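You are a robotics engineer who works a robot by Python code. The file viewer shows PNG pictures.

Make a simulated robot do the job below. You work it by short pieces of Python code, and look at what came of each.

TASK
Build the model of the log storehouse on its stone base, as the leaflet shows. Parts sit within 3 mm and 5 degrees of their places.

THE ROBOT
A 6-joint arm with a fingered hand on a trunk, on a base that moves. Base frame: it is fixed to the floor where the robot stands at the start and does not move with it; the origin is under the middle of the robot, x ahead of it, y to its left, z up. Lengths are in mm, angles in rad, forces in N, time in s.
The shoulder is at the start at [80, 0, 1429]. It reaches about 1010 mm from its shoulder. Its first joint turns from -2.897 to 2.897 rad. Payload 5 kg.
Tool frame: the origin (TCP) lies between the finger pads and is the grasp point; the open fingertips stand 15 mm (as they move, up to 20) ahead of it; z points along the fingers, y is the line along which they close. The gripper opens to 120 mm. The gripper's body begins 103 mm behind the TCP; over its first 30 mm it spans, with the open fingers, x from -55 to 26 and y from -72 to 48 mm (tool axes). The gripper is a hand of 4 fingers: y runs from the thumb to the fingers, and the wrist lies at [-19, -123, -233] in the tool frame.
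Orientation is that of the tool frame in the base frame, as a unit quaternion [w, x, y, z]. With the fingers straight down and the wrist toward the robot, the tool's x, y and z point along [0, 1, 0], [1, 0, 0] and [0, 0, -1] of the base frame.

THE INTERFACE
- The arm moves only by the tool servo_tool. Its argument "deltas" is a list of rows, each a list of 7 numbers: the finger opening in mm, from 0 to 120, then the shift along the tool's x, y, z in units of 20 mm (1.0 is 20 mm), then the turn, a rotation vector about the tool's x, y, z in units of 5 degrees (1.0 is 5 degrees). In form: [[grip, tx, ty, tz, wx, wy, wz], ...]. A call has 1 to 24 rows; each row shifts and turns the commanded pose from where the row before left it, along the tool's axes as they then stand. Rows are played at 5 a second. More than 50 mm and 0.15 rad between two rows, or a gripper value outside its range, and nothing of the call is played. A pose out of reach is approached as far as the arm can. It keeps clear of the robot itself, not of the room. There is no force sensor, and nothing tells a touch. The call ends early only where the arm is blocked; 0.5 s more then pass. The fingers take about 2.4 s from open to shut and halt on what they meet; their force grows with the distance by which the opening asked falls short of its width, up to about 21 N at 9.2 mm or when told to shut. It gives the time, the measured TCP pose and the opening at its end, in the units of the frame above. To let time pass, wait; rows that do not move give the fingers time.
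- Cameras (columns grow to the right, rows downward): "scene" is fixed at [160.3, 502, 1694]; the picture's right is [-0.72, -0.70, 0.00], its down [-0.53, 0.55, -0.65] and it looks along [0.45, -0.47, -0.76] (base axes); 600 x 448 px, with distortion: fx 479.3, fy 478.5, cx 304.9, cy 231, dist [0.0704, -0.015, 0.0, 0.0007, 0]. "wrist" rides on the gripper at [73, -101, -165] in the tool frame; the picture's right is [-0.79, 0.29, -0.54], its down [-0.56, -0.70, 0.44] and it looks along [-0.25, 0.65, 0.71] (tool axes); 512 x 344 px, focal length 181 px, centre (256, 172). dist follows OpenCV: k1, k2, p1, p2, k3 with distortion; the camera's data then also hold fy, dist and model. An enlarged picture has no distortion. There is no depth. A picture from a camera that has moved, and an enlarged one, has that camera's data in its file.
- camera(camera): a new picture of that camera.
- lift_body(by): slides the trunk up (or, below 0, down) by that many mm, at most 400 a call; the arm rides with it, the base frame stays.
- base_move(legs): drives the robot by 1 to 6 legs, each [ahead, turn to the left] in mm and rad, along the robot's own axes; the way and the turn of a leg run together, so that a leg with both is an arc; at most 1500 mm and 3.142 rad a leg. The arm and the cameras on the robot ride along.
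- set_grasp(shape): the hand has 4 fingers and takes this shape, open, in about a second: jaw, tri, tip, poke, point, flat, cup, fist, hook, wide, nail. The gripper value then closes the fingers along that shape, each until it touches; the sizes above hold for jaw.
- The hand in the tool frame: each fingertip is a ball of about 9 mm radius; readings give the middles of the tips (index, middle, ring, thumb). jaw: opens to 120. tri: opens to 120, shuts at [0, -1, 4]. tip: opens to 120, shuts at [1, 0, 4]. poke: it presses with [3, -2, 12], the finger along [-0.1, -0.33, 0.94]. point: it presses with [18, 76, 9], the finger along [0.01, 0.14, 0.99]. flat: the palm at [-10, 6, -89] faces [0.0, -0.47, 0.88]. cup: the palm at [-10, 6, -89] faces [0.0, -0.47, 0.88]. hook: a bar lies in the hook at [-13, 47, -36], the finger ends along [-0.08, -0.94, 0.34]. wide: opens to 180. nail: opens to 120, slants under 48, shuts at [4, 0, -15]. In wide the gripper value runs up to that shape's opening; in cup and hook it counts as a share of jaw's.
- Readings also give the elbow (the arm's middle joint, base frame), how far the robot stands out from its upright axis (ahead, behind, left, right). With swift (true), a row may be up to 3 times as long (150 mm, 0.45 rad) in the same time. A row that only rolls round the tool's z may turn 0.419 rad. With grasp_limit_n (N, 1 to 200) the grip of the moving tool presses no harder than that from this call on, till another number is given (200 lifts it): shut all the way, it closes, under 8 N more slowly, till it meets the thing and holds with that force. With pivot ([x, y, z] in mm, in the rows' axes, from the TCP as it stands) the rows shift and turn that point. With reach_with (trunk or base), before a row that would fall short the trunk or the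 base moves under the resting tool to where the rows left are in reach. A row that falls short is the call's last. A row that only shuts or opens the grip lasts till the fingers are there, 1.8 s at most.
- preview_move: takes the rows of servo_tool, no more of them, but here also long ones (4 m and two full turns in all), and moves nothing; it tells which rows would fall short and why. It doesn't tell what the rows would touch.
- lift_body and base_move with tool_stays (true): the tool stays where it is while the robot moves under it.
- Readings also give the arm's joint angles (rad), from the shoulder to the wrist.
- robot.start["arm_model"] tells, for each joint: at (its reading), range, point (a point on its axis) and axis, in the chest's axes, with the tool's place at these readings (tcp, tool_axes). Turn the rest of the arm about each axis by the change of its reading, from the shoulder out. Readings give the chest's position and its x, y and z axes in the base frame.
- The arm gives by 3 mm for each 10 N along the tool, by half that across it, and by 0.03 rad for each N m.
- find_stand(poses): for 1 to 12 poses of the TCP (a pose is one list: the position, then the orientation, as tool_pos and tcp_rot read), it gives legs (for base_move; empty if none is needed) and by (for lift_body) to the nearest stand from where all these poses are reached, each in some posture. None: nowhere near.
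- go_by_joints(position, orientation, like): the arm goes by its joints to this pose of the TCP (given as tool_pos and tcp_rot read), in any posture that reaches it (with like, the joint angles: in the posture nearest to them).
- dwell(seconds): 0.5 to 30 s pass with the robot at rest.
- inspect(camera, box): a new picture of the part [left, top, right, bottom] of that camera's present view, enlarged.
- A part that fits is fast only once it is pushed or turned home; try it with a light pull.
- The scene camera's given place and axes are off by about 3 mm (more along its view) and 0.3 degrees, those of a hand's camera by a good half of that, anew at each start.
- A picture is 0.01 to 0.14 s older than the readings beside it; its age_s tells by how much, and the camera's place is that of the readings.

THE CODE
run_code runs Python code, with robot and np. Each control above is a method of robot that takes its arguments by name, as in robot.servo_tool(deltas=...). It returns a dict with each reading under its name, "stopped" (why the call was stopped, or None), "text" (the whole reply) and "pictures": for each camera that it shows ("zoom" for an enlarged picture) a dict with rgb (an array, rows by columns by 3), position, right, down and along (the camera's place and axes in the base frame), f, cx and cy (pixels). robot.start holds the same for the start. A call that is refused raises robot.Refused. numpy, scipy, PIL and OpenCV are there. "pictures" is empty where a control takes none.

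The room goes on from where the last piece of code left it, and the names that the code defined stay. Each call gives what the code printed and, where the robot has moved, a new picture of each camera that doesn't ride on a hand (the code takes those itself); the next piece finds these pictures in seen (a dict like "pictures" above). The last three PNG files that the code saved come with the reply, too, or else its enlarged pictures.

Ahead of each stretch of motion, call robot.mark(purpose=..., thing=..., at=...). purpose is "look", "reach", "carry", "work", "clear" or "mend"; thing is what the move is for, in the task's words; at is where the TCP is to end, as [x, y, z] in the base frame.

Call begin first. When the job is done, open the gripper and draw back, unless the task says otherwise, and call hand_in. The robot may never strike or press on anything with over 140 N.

Request:
begin()

```text
The code runs in /workdir/runs/start0.
time_s: 0.0
tool_pos: [396.0, -444.5, 1083.6]
tcp_rot: [-0.001, 0.706, 0.708, 0.0]
gripper_width: 119.7
shape: jaw
fingertips: [[7.6, 68.0, 4.4], [-14.0, 69.4, 4.9], [-36.1, 68.7, 0.4], [1.2, -68.7, 2.1]]
joint angles: [1.175, 0.532, 0.0, 1.847, 0.656, -2.0, -0.778]
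elbow: [172.7, -222.7, 1097.0]
trunk travel left (down, up): [-708.0, 132.0]
robot x, y, heading: [2.3, -1.0, 0.001]
stands out: [488.0, 296.0, 338.0, 521.0]
chest position: [0.9, -0.7, 1428.9]
chest axes: [[1.0, 0.0, -0.0001], [0.0, 1.0, 0.0002], [0.0001, -0.0002, 1.0]]
at 0 s; pictures: scene
```

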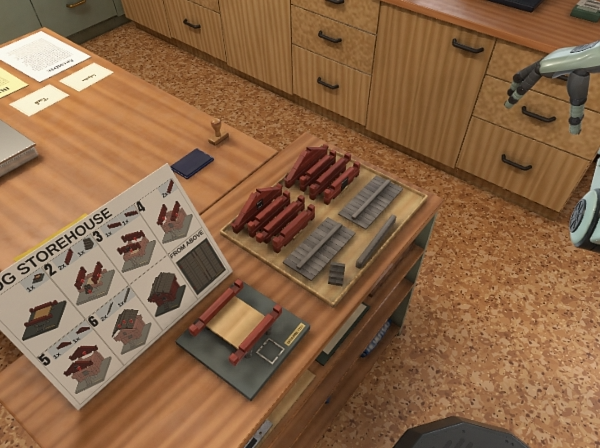

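```python
from PIL import Image
print(robot.start.keys())
print(robot.start['text'] if 'text' in robot.start else '')
print(robot.start['arm_model'])
def save(p,name,scale=1):
    im=Image.fromarray(p['rgb'])
    if scale!=1: im=im.resize((int(im.width*scale),int(im.height*scale)),Image.LANCZOS)
    im.save(name)
r=robot.inspect(camera='scene',box=[0,160,240,410])
p=r['pictures']['zoom']; print({k:v for k,v in p.items() if k!='rgb'},p['rgb'].shape)
save(p,'a.png')
r=robot.inspect(camera='scene',box=[215,130,435,310]); save(r['pictures']['zoom'],'b.png')
r=robot.inspect(camera='scene',box=[170,270,320,405]); save(r['pictures']['zoom'],'c.png')
```

```text
dict_keys(['stopped', 'text', 'time_s', 'tool_pos', 'tcp_rot', 'gripper_width', 'shape', 'fingertips', 'joint angles', 'elbow', 'trunk travel left (down, up)', 'robot x, y, heading', 'stands out', 'chest position', 'chest axes', 'pictures', 'arm_model'])
time_s: 0.0
tool_pos: [396.0, -444.5, 1083.6]
tcp_rot: [-0.001, 0.706, 0.708, 0.0]
gripper_width: 119.7
shape: jaw
fingertips: [[7.6, 68.0, 4.4], [-14.0, 69.4, 4.9], [-36.1, 68.7, 0.4], [1.2, -68.7, 2.1]]
joint angles: [1.175, 0.532, 0.0, 1.847, 0.656, -2.0, -0.778]
elbow: [172.7, -222.7, 1097.0]
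trunk travel left (down, up): [-708.0, 132.0]
robot x, y, heading: [2.3, -1.0, 0.001]
stands out: [488.0, 296.0, 338.0, 521.0]
chest position: [0.9, -0.7, 1428.9]
chest axes: [[1.0, 0.0, -0.0001], [0.0, 1.0, 0.0002], [0.0001, -0.0002, 1.0]]
{'at': [1.1753, 0.5318, 0.0, 1.84673, 0.65694, -2.00085, -0.77807], 'range': [[-2.86234, 2.86234], [-1.15192, 2.16421], [0.0, 0.0], [0.03491, 2.56563], [-2.86234, 2.86234], [-2.00713, 2.00713], [-3.00197, 3.00197]], 'point': [[79.9, 0.3, 105.1], [79.9, 0.2, 0.1], [103.8, -56.9, -105.2], [172.3, -221.1, -331.2], [212.0, -316.3, -279.3], [273.6, -463.7, -112.3], [315.7, -463.7, -168.2]], 'axis': [[0.0001, -0.0002, -1.0], [-0.9228, -0.3852, 0.0], [0.0, 0.0, 0.0], [-0.9228, -0.3852, 0.0], [0.2662, -0.6377, 0.7228], [-0.5608, -0.7124, -0.422], [0.6016, -0.0004, -0.7988]], 'slides': [False, False, False, False, False, False, False], 'tcp': [396.4, -444.3, -345.3], 'tool_axes': [[0.0001, 1.0, -0.0004], [1.0, -0.0001, -0.0003], [-0.0003, -0.0004, -1.0]]}
{'position': array([ 160.3,  502. , 1694. ]), 'right': array([-0.7178, -0.6963,  0.    ]), 'down': array([-0.5297,  0.5461, -0.649 ]), 'along': array([ 0.4519, -0.4658, -0.7608]), 'f': 862.2, 'cx': 551.2, 'cy': 127.5, 'age_s': 0.133} (447, 600, 3)
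at 0 s; pictures: a.png, b.png, c.png
```

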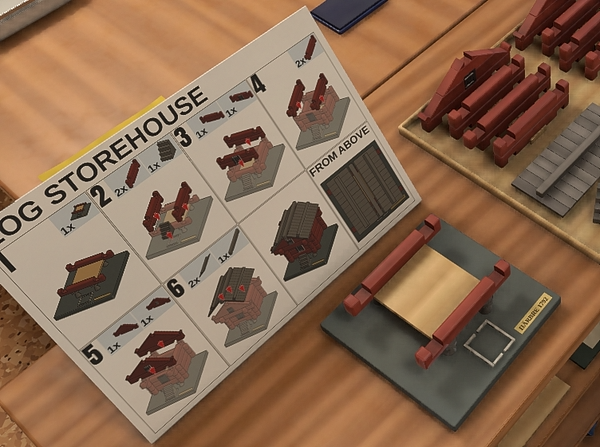

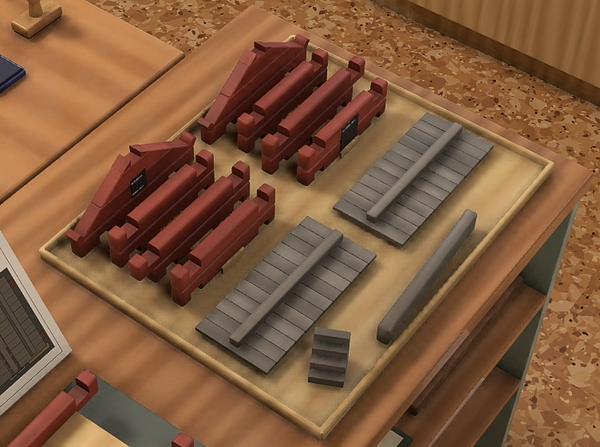

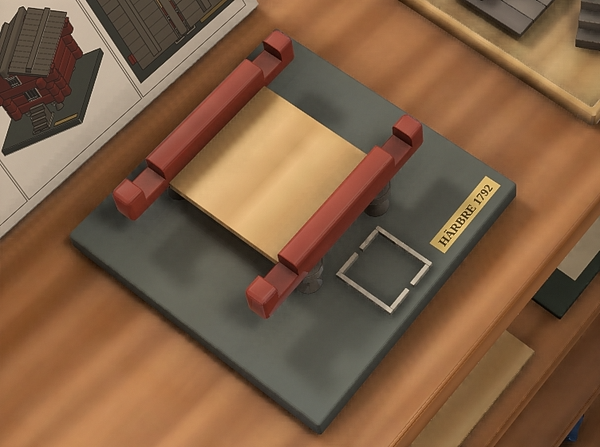

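```python
def zoom(box,name=None,cam='scene'):
    r=robot.inspect(camera=cam,box=box); p=r['pictures']['zoom']
    if name: save(p,name,1.6)
    return p
p=zoom([0,265,100,355],'a.png')
p=zoom([40,235,140,315],'b.png')
p=zoom([95,195,195,285],'c.png')
```

```text
at 0 s; pictures: a.png, b.png, c.png
```

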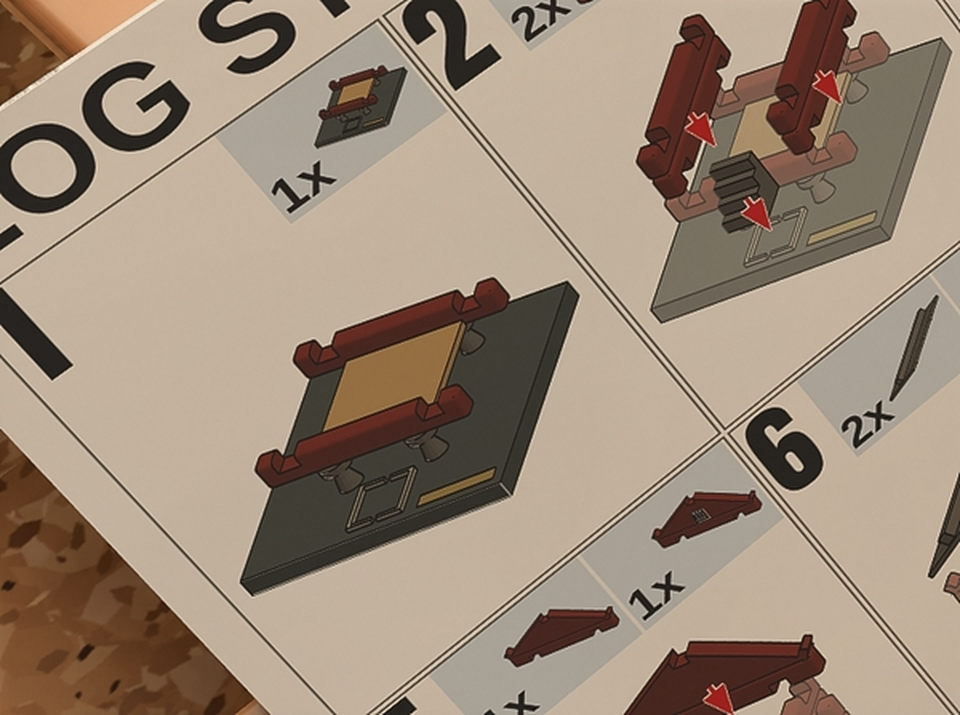

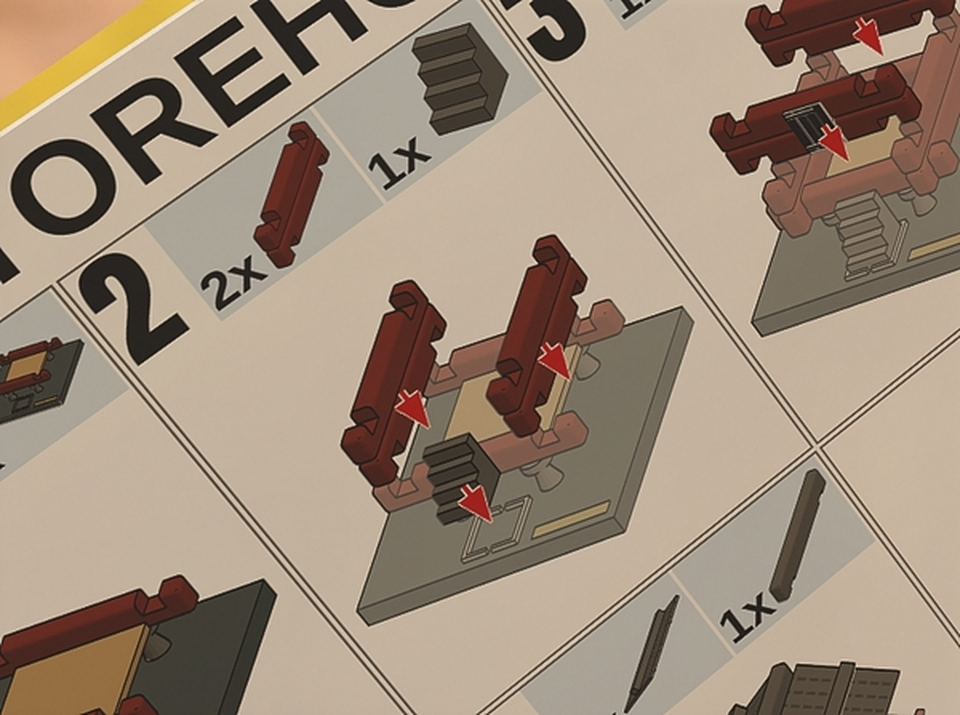

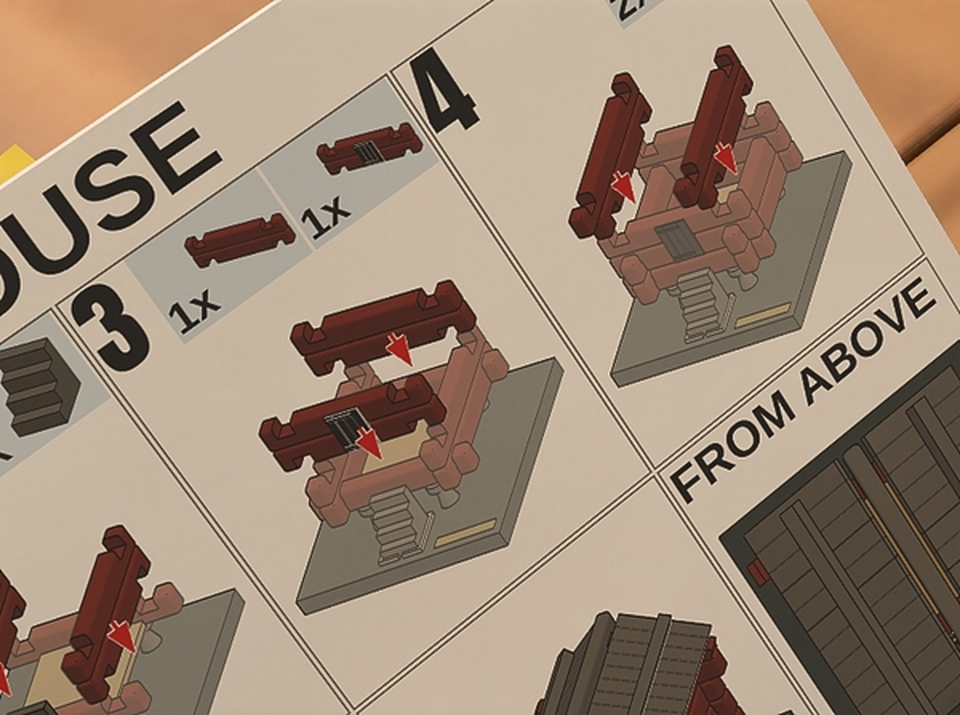

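```python
p=zoom([30,325,130,405],'a.png')
p=zoom([80,285,180,365],'b.png')
p=zoom([135,230,235,320],'c.png')
```

```text
at 0 s; pictures: a.png, b.png, c.png
```

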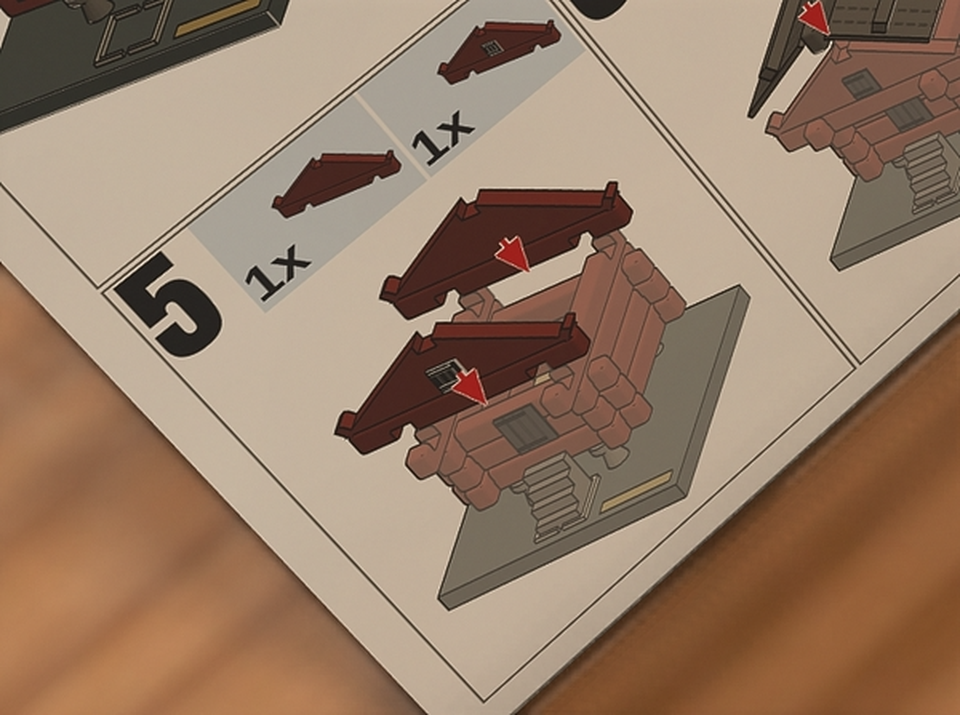

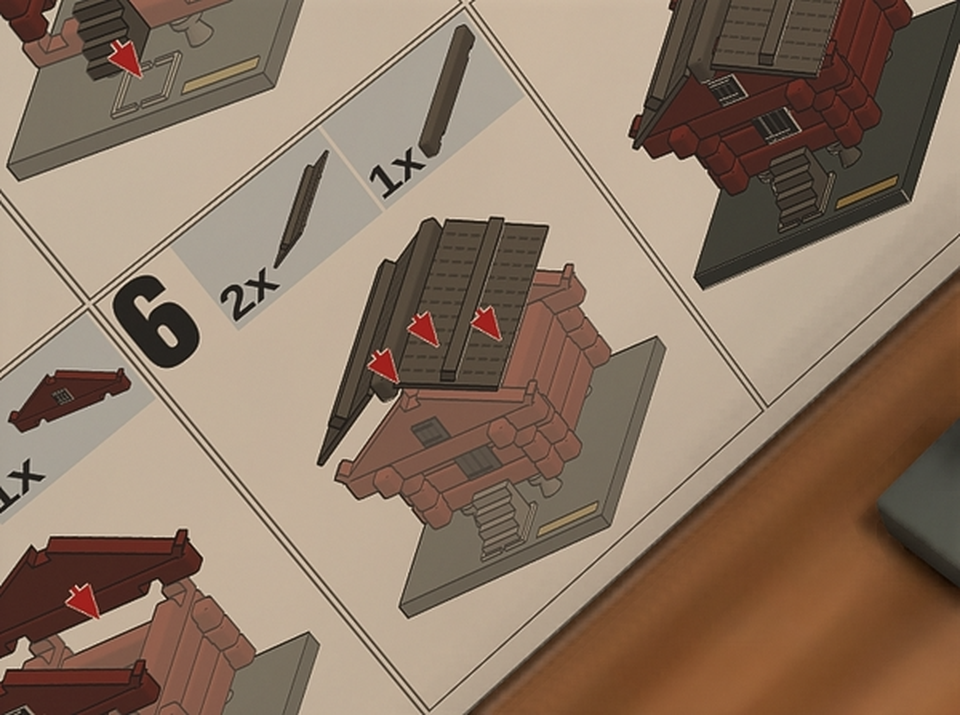

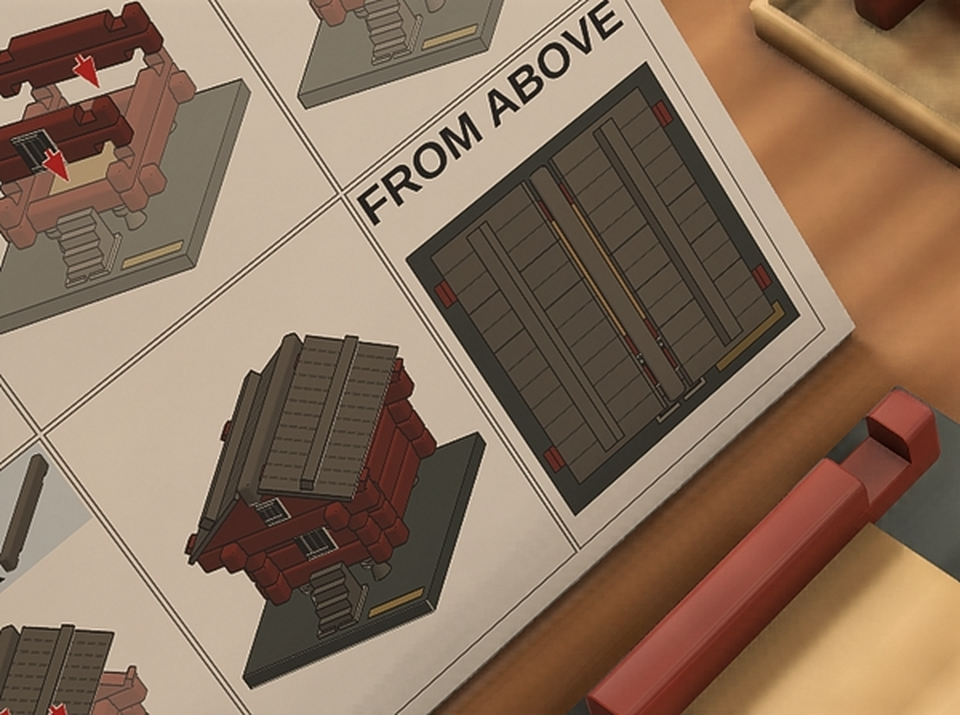

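```python
import cv2
def mosaic(x0,y0,x1,y1,F=2870.):
    # returns a pinhole picture of the scene camera
    S=F/479.
    W=int((x1-x0)*S);H=int((y1-y0)*S)
    cx=(304.9-x0)*S; cy=(231-y0)*S
    acc=np.zeros((H,W,3),np.float32); wt=np.zeros((H,W),np.float32)
    xs=np.arange(x0-5,x1+5,85); ys=np.arange(y0-5,y1+5,62)
    for x in xs:
        for y in ys:
            x=float(np.clip(x,0,500)); y=float(np.clip(y,0,373))
            p=robot.inspect(camera='scene',box=[x,y,x+100,y+74.6])['pictures']['zoom']
            s=F/p['f']
            M=np.array([[s,0,cx-s*p['cx']],[0,s,cy-s*p['cy']]])
            h,w=p['rgb'].shape[:2]
            m=np.minimum.outer(np.minimum(np.arange(h),np.arange(h)[::-1]),np.minimum(np.arange(w),np.arange(w)[::-1])).astype(np.float32).clip(0,30)
            a=cv2.warpAffine(p['rgb'].astype(np.float32),M,(W,H),flags=cv2.INTER_CUBIC)
            mm=cv2.warpAffine(m,M,(W,H))
            acc+=a*mm[...,None]; wt+=mm
    out=dict(p); out['rgb']=(acc/np.maximum(wt,1e-6)[...,None]).clip(0,255).astype(np.uint8)
    out['f']=F; out['cx']=cx; out['cy']=cy
    return out
import time
t=time.time()
M0=mosaic(0,130,440,420)
print(time.time()-t, M0['rgb'].shape, M0['cx'],M0['cy'])
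save(M0,'a.png',0.5)
print(robot.camera(camera='scene')['time_s'])
```

```text
23.459007740020752 (1737, 2636, 3) 1826.8538622129436 605.1565762004176
Traceback (most recent call last):
  File "code4", line 28, in <module>
    print(robot.camera(camera='scene')['time_s'])
          ~~~~~~~~~~~~~~~~~~~~~~~~~~~~^^^^^^^^^^
KeyError: 'time_s'
at 0 s; pictures: a.png
```

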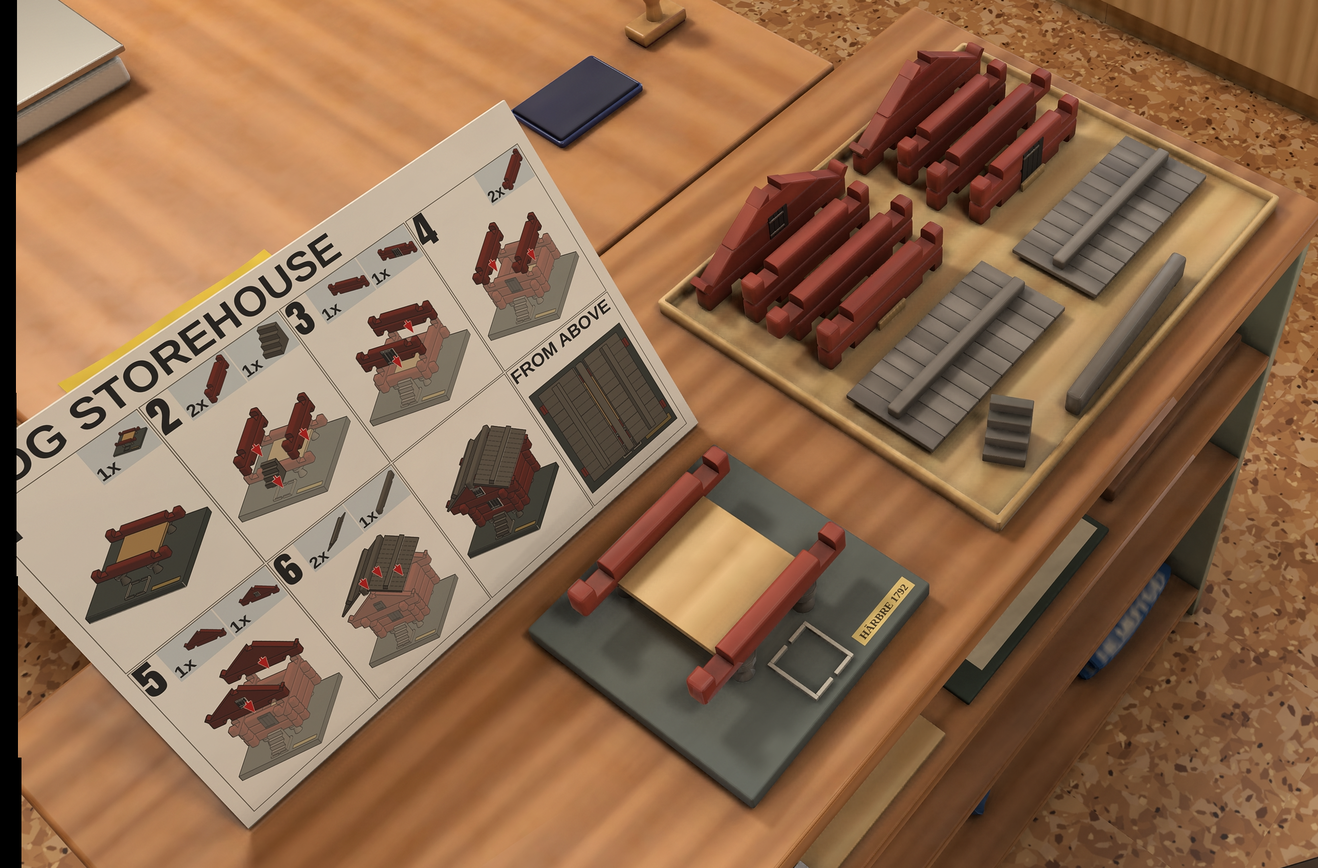

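```python
src=np.float32([[504,100],[698,424],[250,827],[20,560]])*2
# top-left corner by intersection
def li(a,b,c,d):
    h=lambda p:np.array([p[0],p[1],1.])
    x=np.cross(np.cross(h(a),h(b)),np.cross(h(c),h(d))); return x[:2]/x[2]
tl=li([504,100],[18,425],[250,827],[20,561])*2
src=np.float32([tl,src[0],src[1],src[2]])
dst=np.float32([[0,0],[2400,0],[2400,1600],[0,1600]])
Hm=cv2.getPerspectiveTransform(src,dst)
L=cv2.warpPerspective(M0['rgb'],Hm,(2400,1600),flags=cv2.INTER_CUBIC)
Image.fromarray(L[200:900,0:1250]).save('a.png')
Image.fromarray(L[200:900,1150:]).save('b.png')
Image.fromarray(L[880:1600,:]).resize((2000,600)).save('c.png')
```

```text
at 0 s; pictures: a.png, b.png, c.png
```

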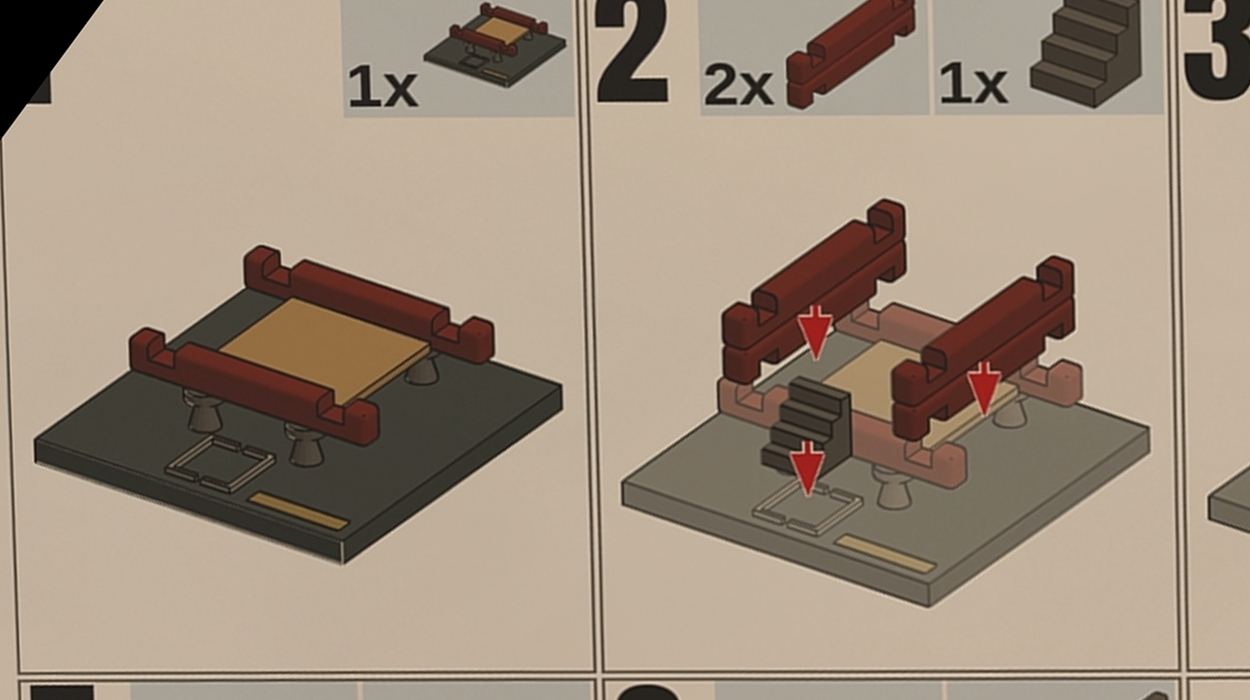

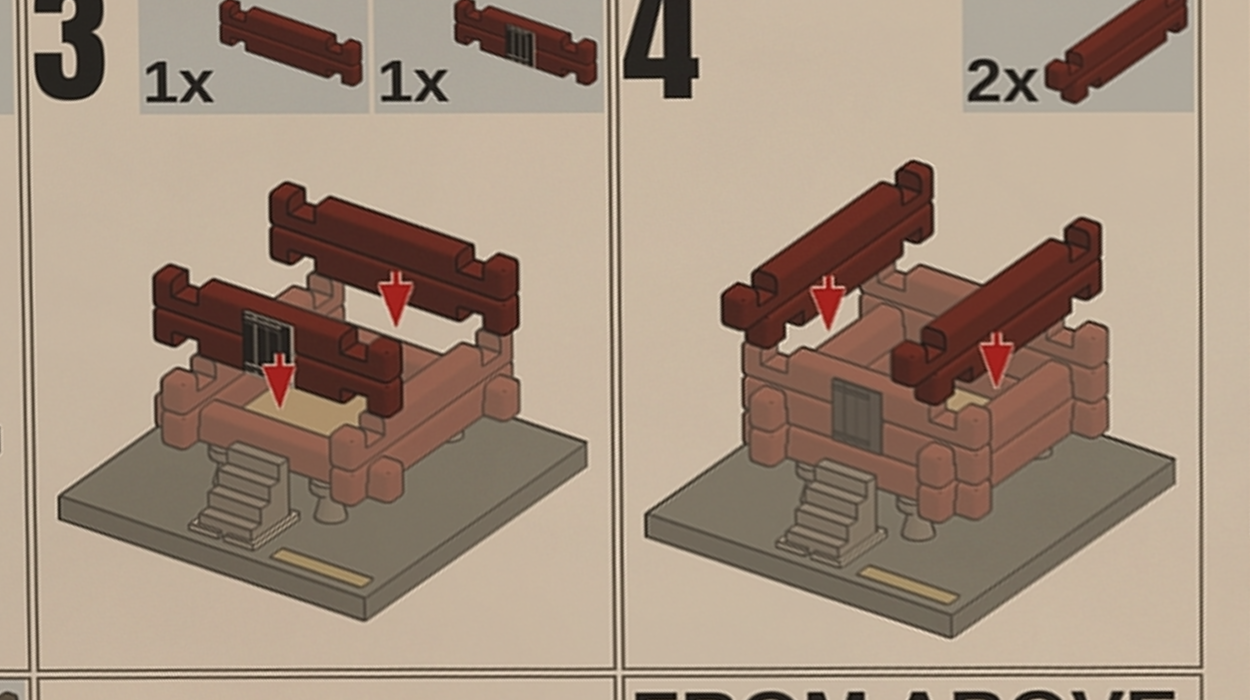

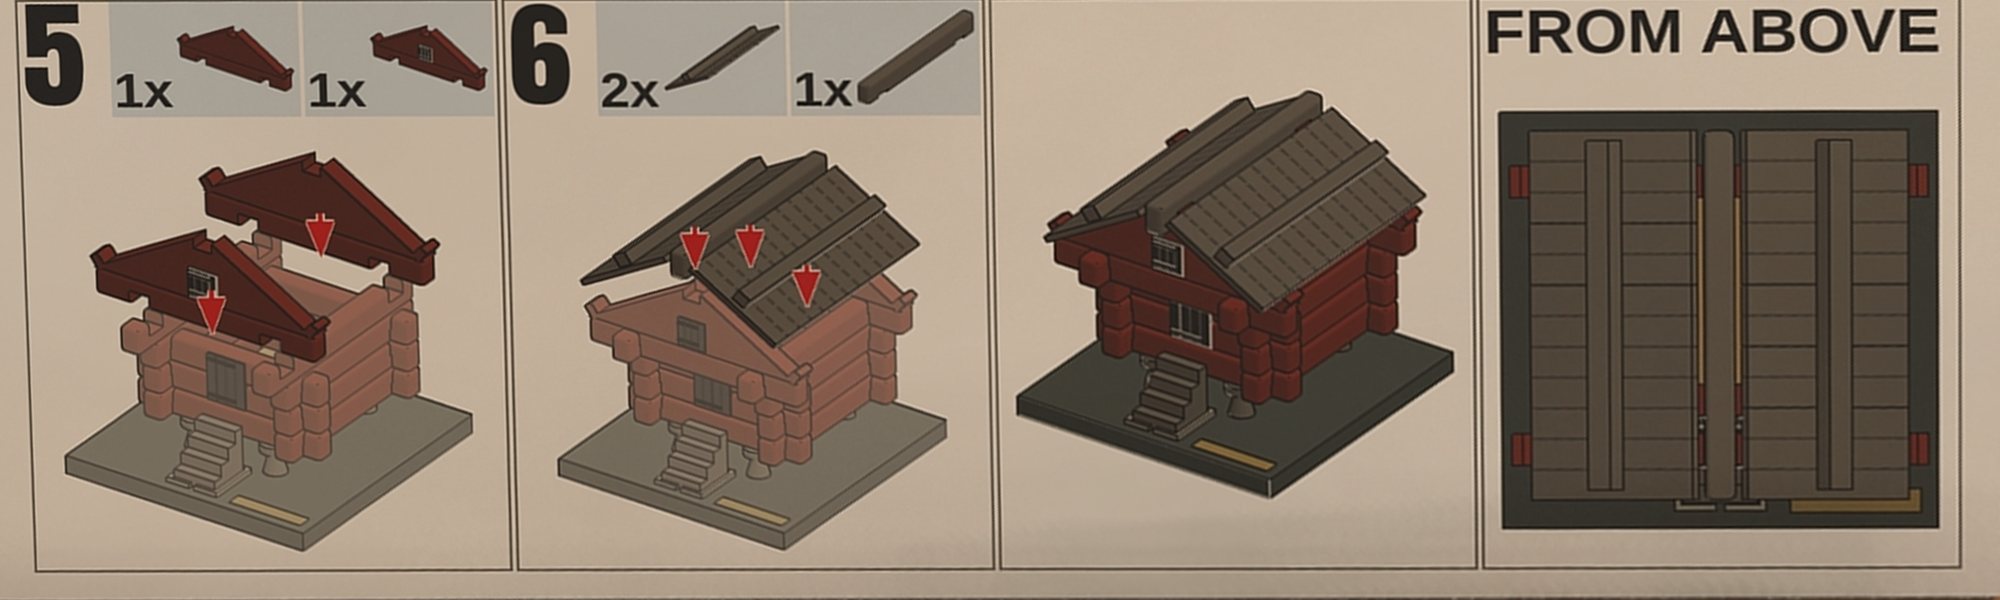

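```python
def crop(P,box,name,s=2):
    x0,y0,x1,y1=[int(v) for v in box]
    im=Image.fromarray(P['rgb'][y0:y1,x0:x1]).resize((int((x1-x0)*s),int((y1-y0)*s)),Image.LANCZOS)
    from PIL import ImageDraw
    d=ImageDraw.Draw(im)
    st=50 if s<3.5 else 20
    for x in range((x0//st+1)*st,x1,st):
        X=(x-x0+0.5)*s; d.line([X,0,X,8],fill=(255,255,0)); d.text((X+2,8),str(x),fill=(255,255,0))
    for y in range((y0//st+1)*st,y1,st):
        Y=(y-y0+0.5)*s; d.line([0,Y,8,Y],fill=(255,255,0)); d.text((10,Y-5),str(y),fill=(255,255,0))
    im.save(name)
crop(M0,[1350,290,1950,760],'a.png',2.4)
crop(M0,[1670,60,2220,480],'b.png',2.4)
crop(M0,[1660,240,2460,980],'c.png',1.8)
```

```text
at 0 s; pictures: a.png, b.png, c.png
```

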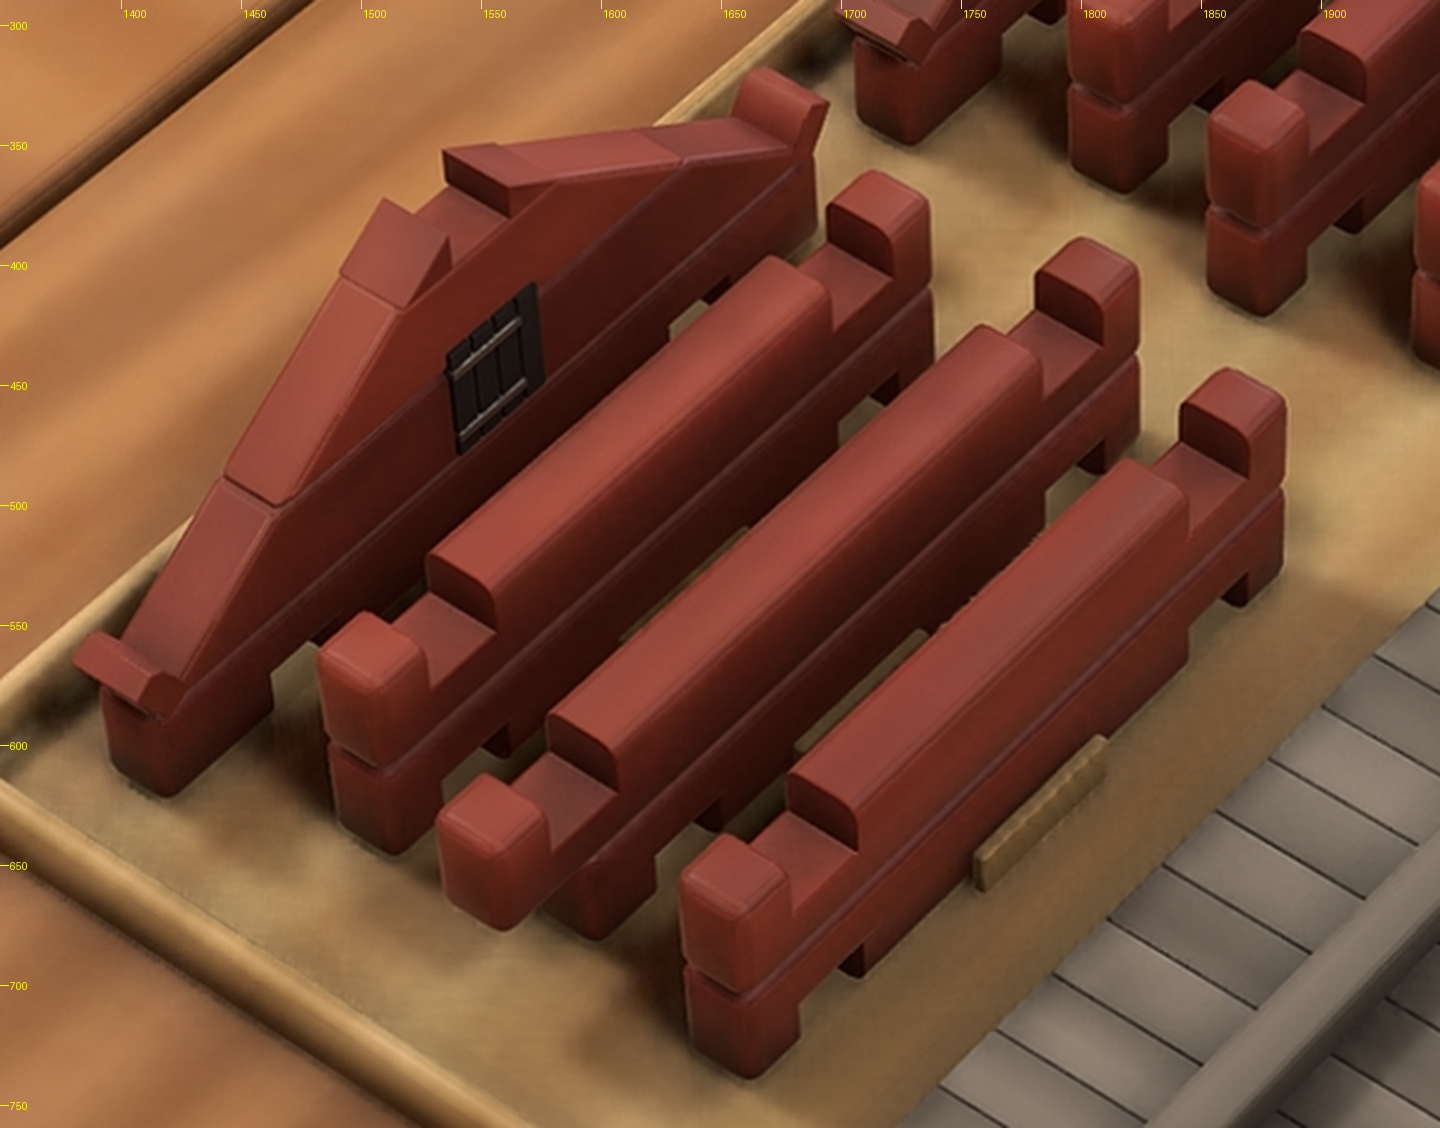

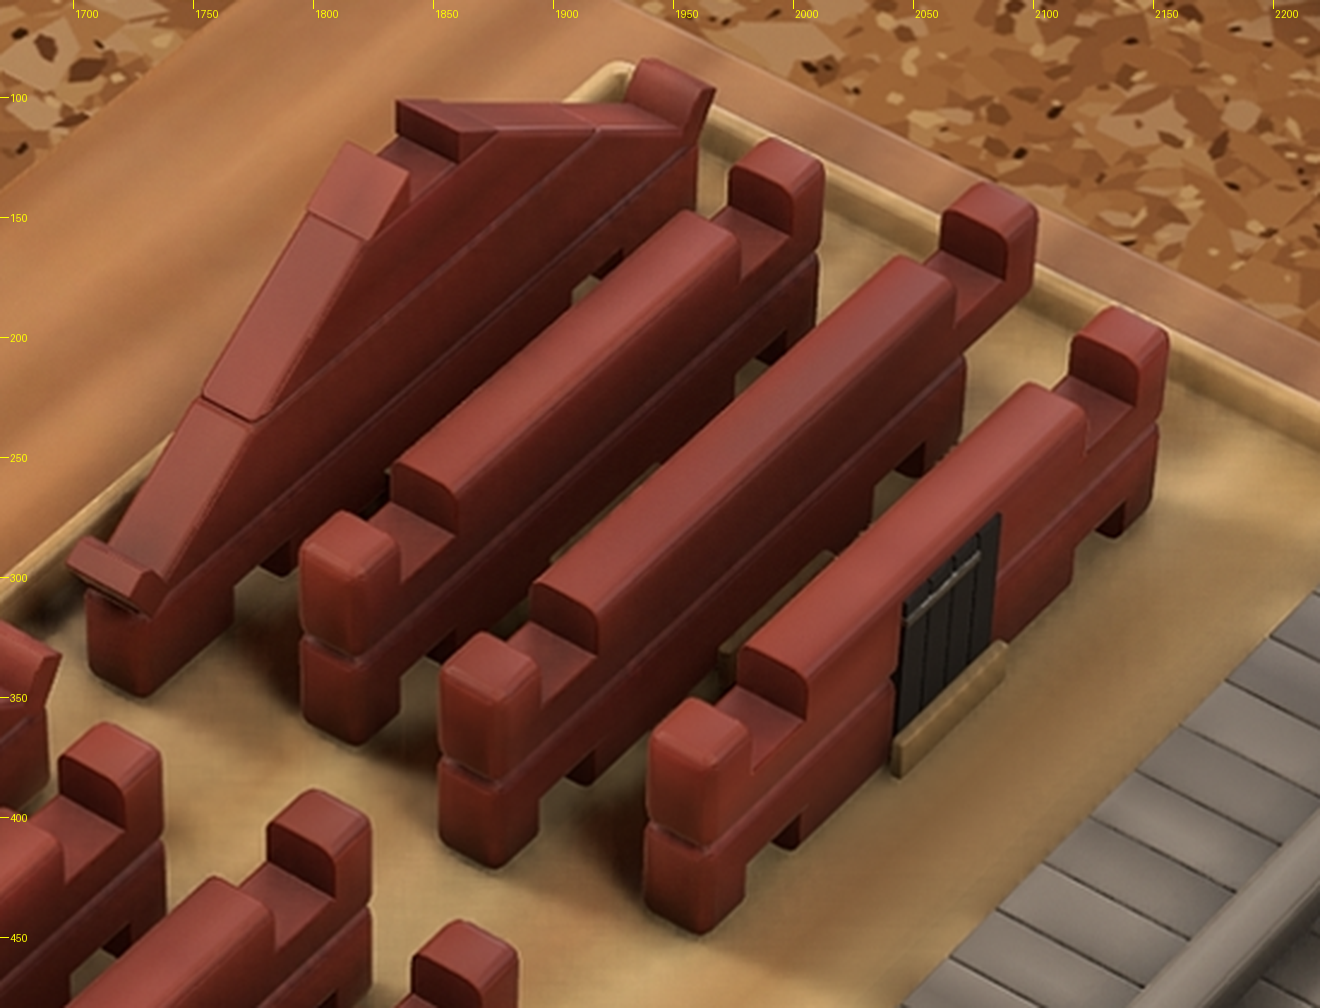

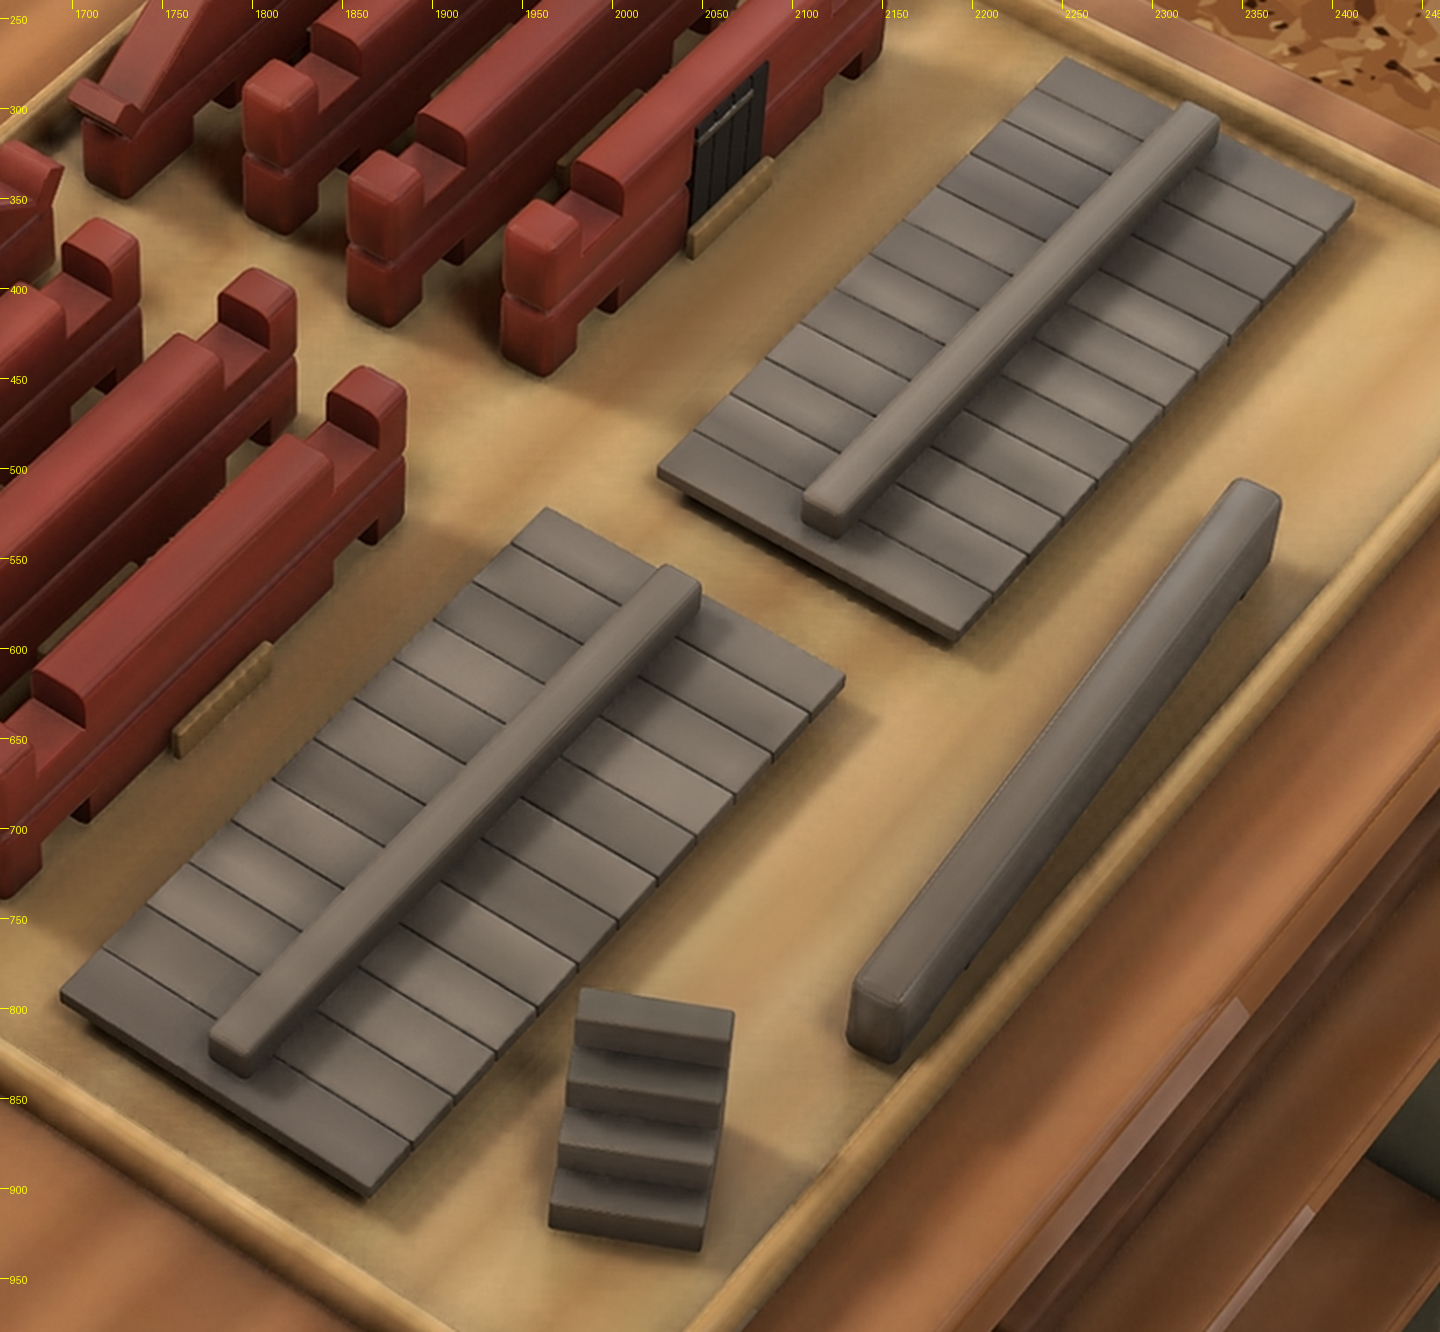

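```python
r=robot.camera(camera='wrist'); W0=r['pictures']['wrist']; print({k:v for k,v in W0.items() if k!='rgb'}); save(W0,'a.png',2.5)
crop(M0,[1020,860,1900,1640],'b.png',1.7)
print(r['text'])
```

```text
{'position': array([ 295.1, -370.3, 1248.5]), 'right': array([ 0.2873, -0.7901,  0.5416]), 'down': array([-0.7008, -0.5588, -0.4434]), 'along': array([ 0.653 , -0.2521, -0.7142]), 'f': 181.3, 'cx': 256.0, 'cy': 172.0, 'age_s': 0.125}
taken
at 0 s; pictures: a.png, b.png
```

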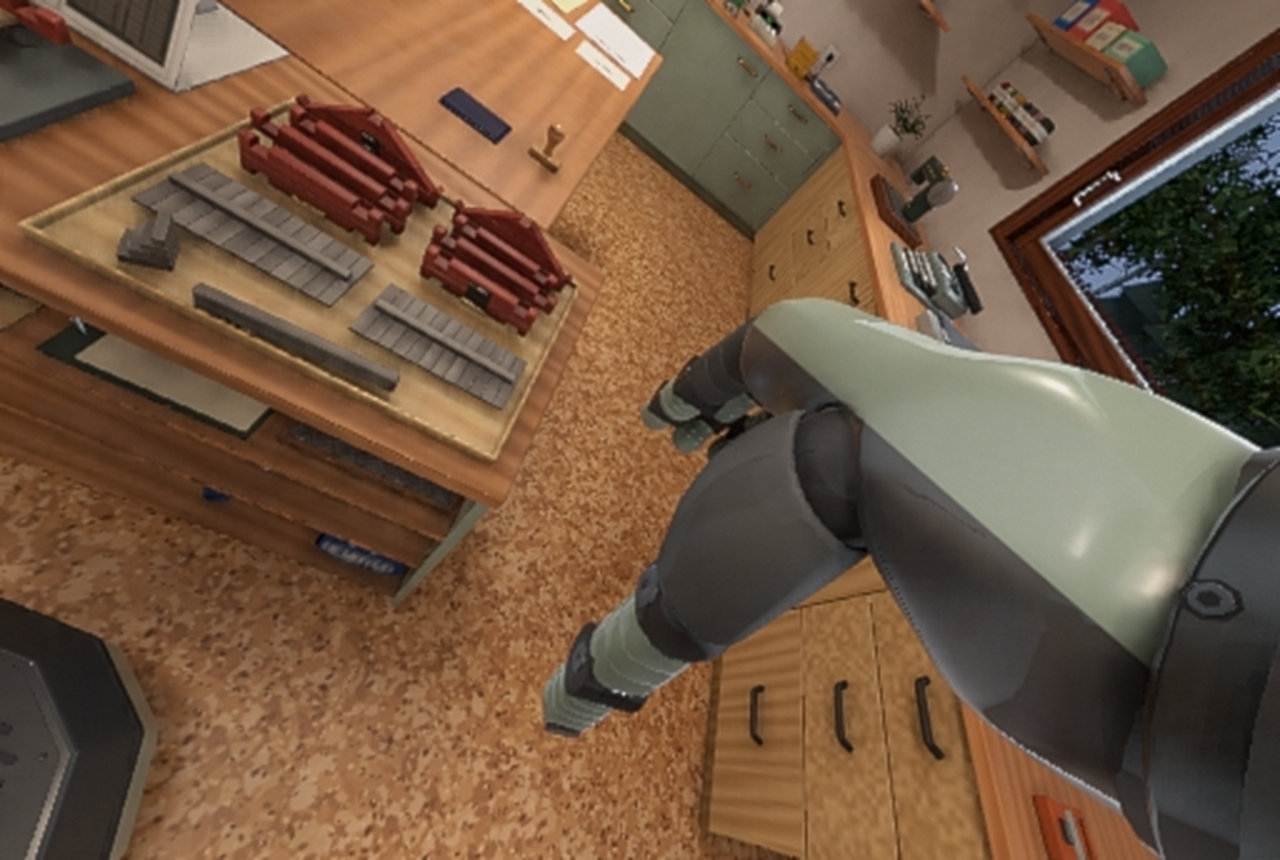

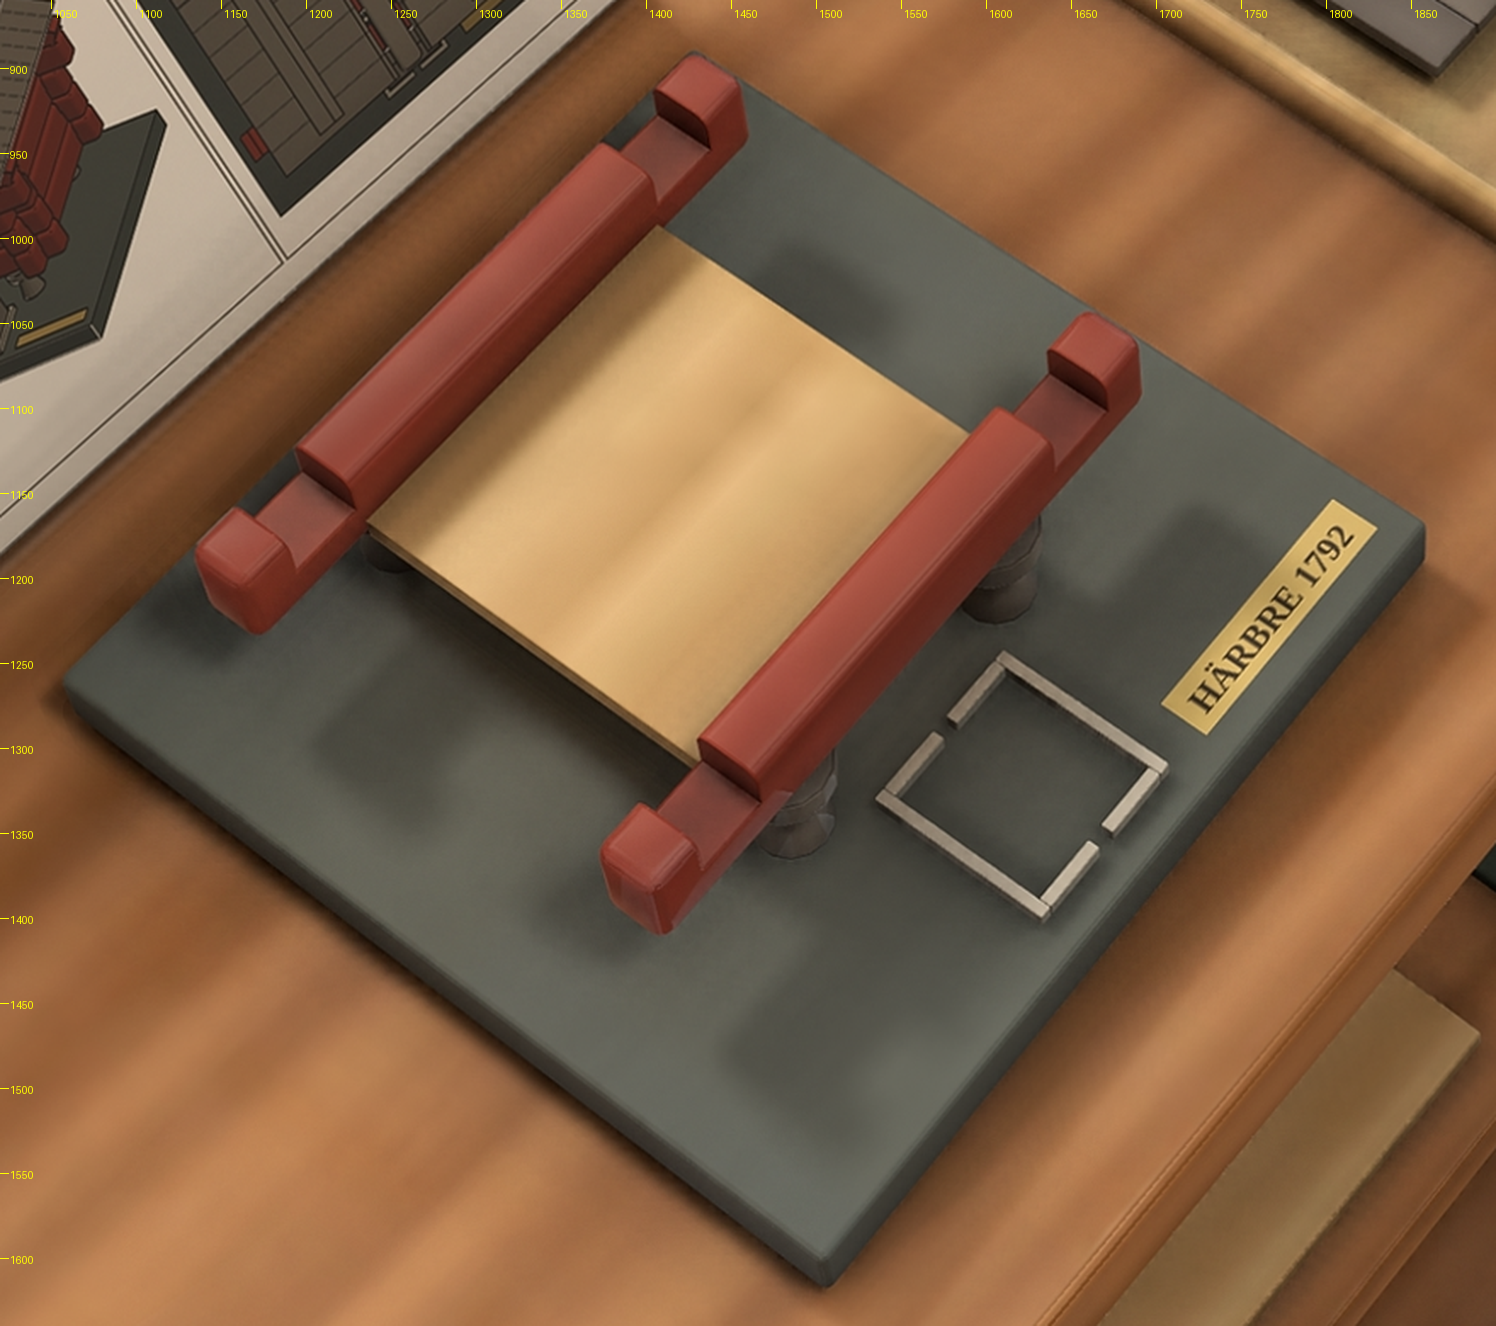

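```python
def wmosaic(x0,y0,x1,y1,S=6.):
    F=181.3*S
    W=int((x1-x0)*S);H=int((y1-y0)*S)
    cx=(256-x0)*S; cy=(172-y0)*S
    acc=np.zeros((H,W,3),np.float32); wt=np.zeros((H,W),np.float32)
    bw=512/S; bh=344/S
    nx=max(1,int(np.ceil((x1-x0-6)/(bw-6)))); ny=max(1,int(np.ceil((y1-y0-6)/(bh-6))))
    for x in np.linspace(x0,max(x0,x1-bw),nx):
        for y in np.linspace(y0,max(y0,y1-bh),ny):
            x=float(np.clip(x,0,512-bw)); y=float(np.clip(y,0,344-bh))
            p=robot.inspect(camera='wrist',box=[x,y,x+bw,y+bh])['pictures']['zoom']
            s=F/p['f']
            M=np.array([[s,0,cx-s*p['cx']],[0,s,cy-s*p['cy']]])
            h,w=p['rgb'].shape[:2]
            m=np.minimum.outer(np.minimum(np.arange(h),np.arange(h)[::-1]),np.minimum(np.arange(w),np.arange(w)[::-1])).astype(np.float32).clip(0,15)+0.01
            a=cv2.warpAffine(p['rgb'].astype(np.float32),M,(W,H),flags=cv2.INTER_CUBIC)
            mm=cv2.warpAffine(m,M,(W,H))
            acc+=a*mm[...,None]; wt+=mm
    out=dict(p); out['rgb']=(acc/np.maximum(wt,1e-6)[...,None]).clip(0,255).astype(np.uint8)
    out['f']=F; out['cx']=cx; out['cy']=cy
    print('tile',p['rgb'].shape,p['f'],p['cx'],p['cy'],x,y)
    return out
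WM0=wmosaic(0,0,250,210)
crop(WM0,[0,0,1500,1260],'a.png',1)
crop(WM0,[540,200,1420,840],'b.png',1.8)
crop(WM0,[250,360,1300,1020],'c.png',1.5)
```

```text
tile (344, 512, 3) 1087.9 548.0 115.9 164.66666666666669 152.66666666666666
at 0 s; pictures: a.png, b.png, c.png
```

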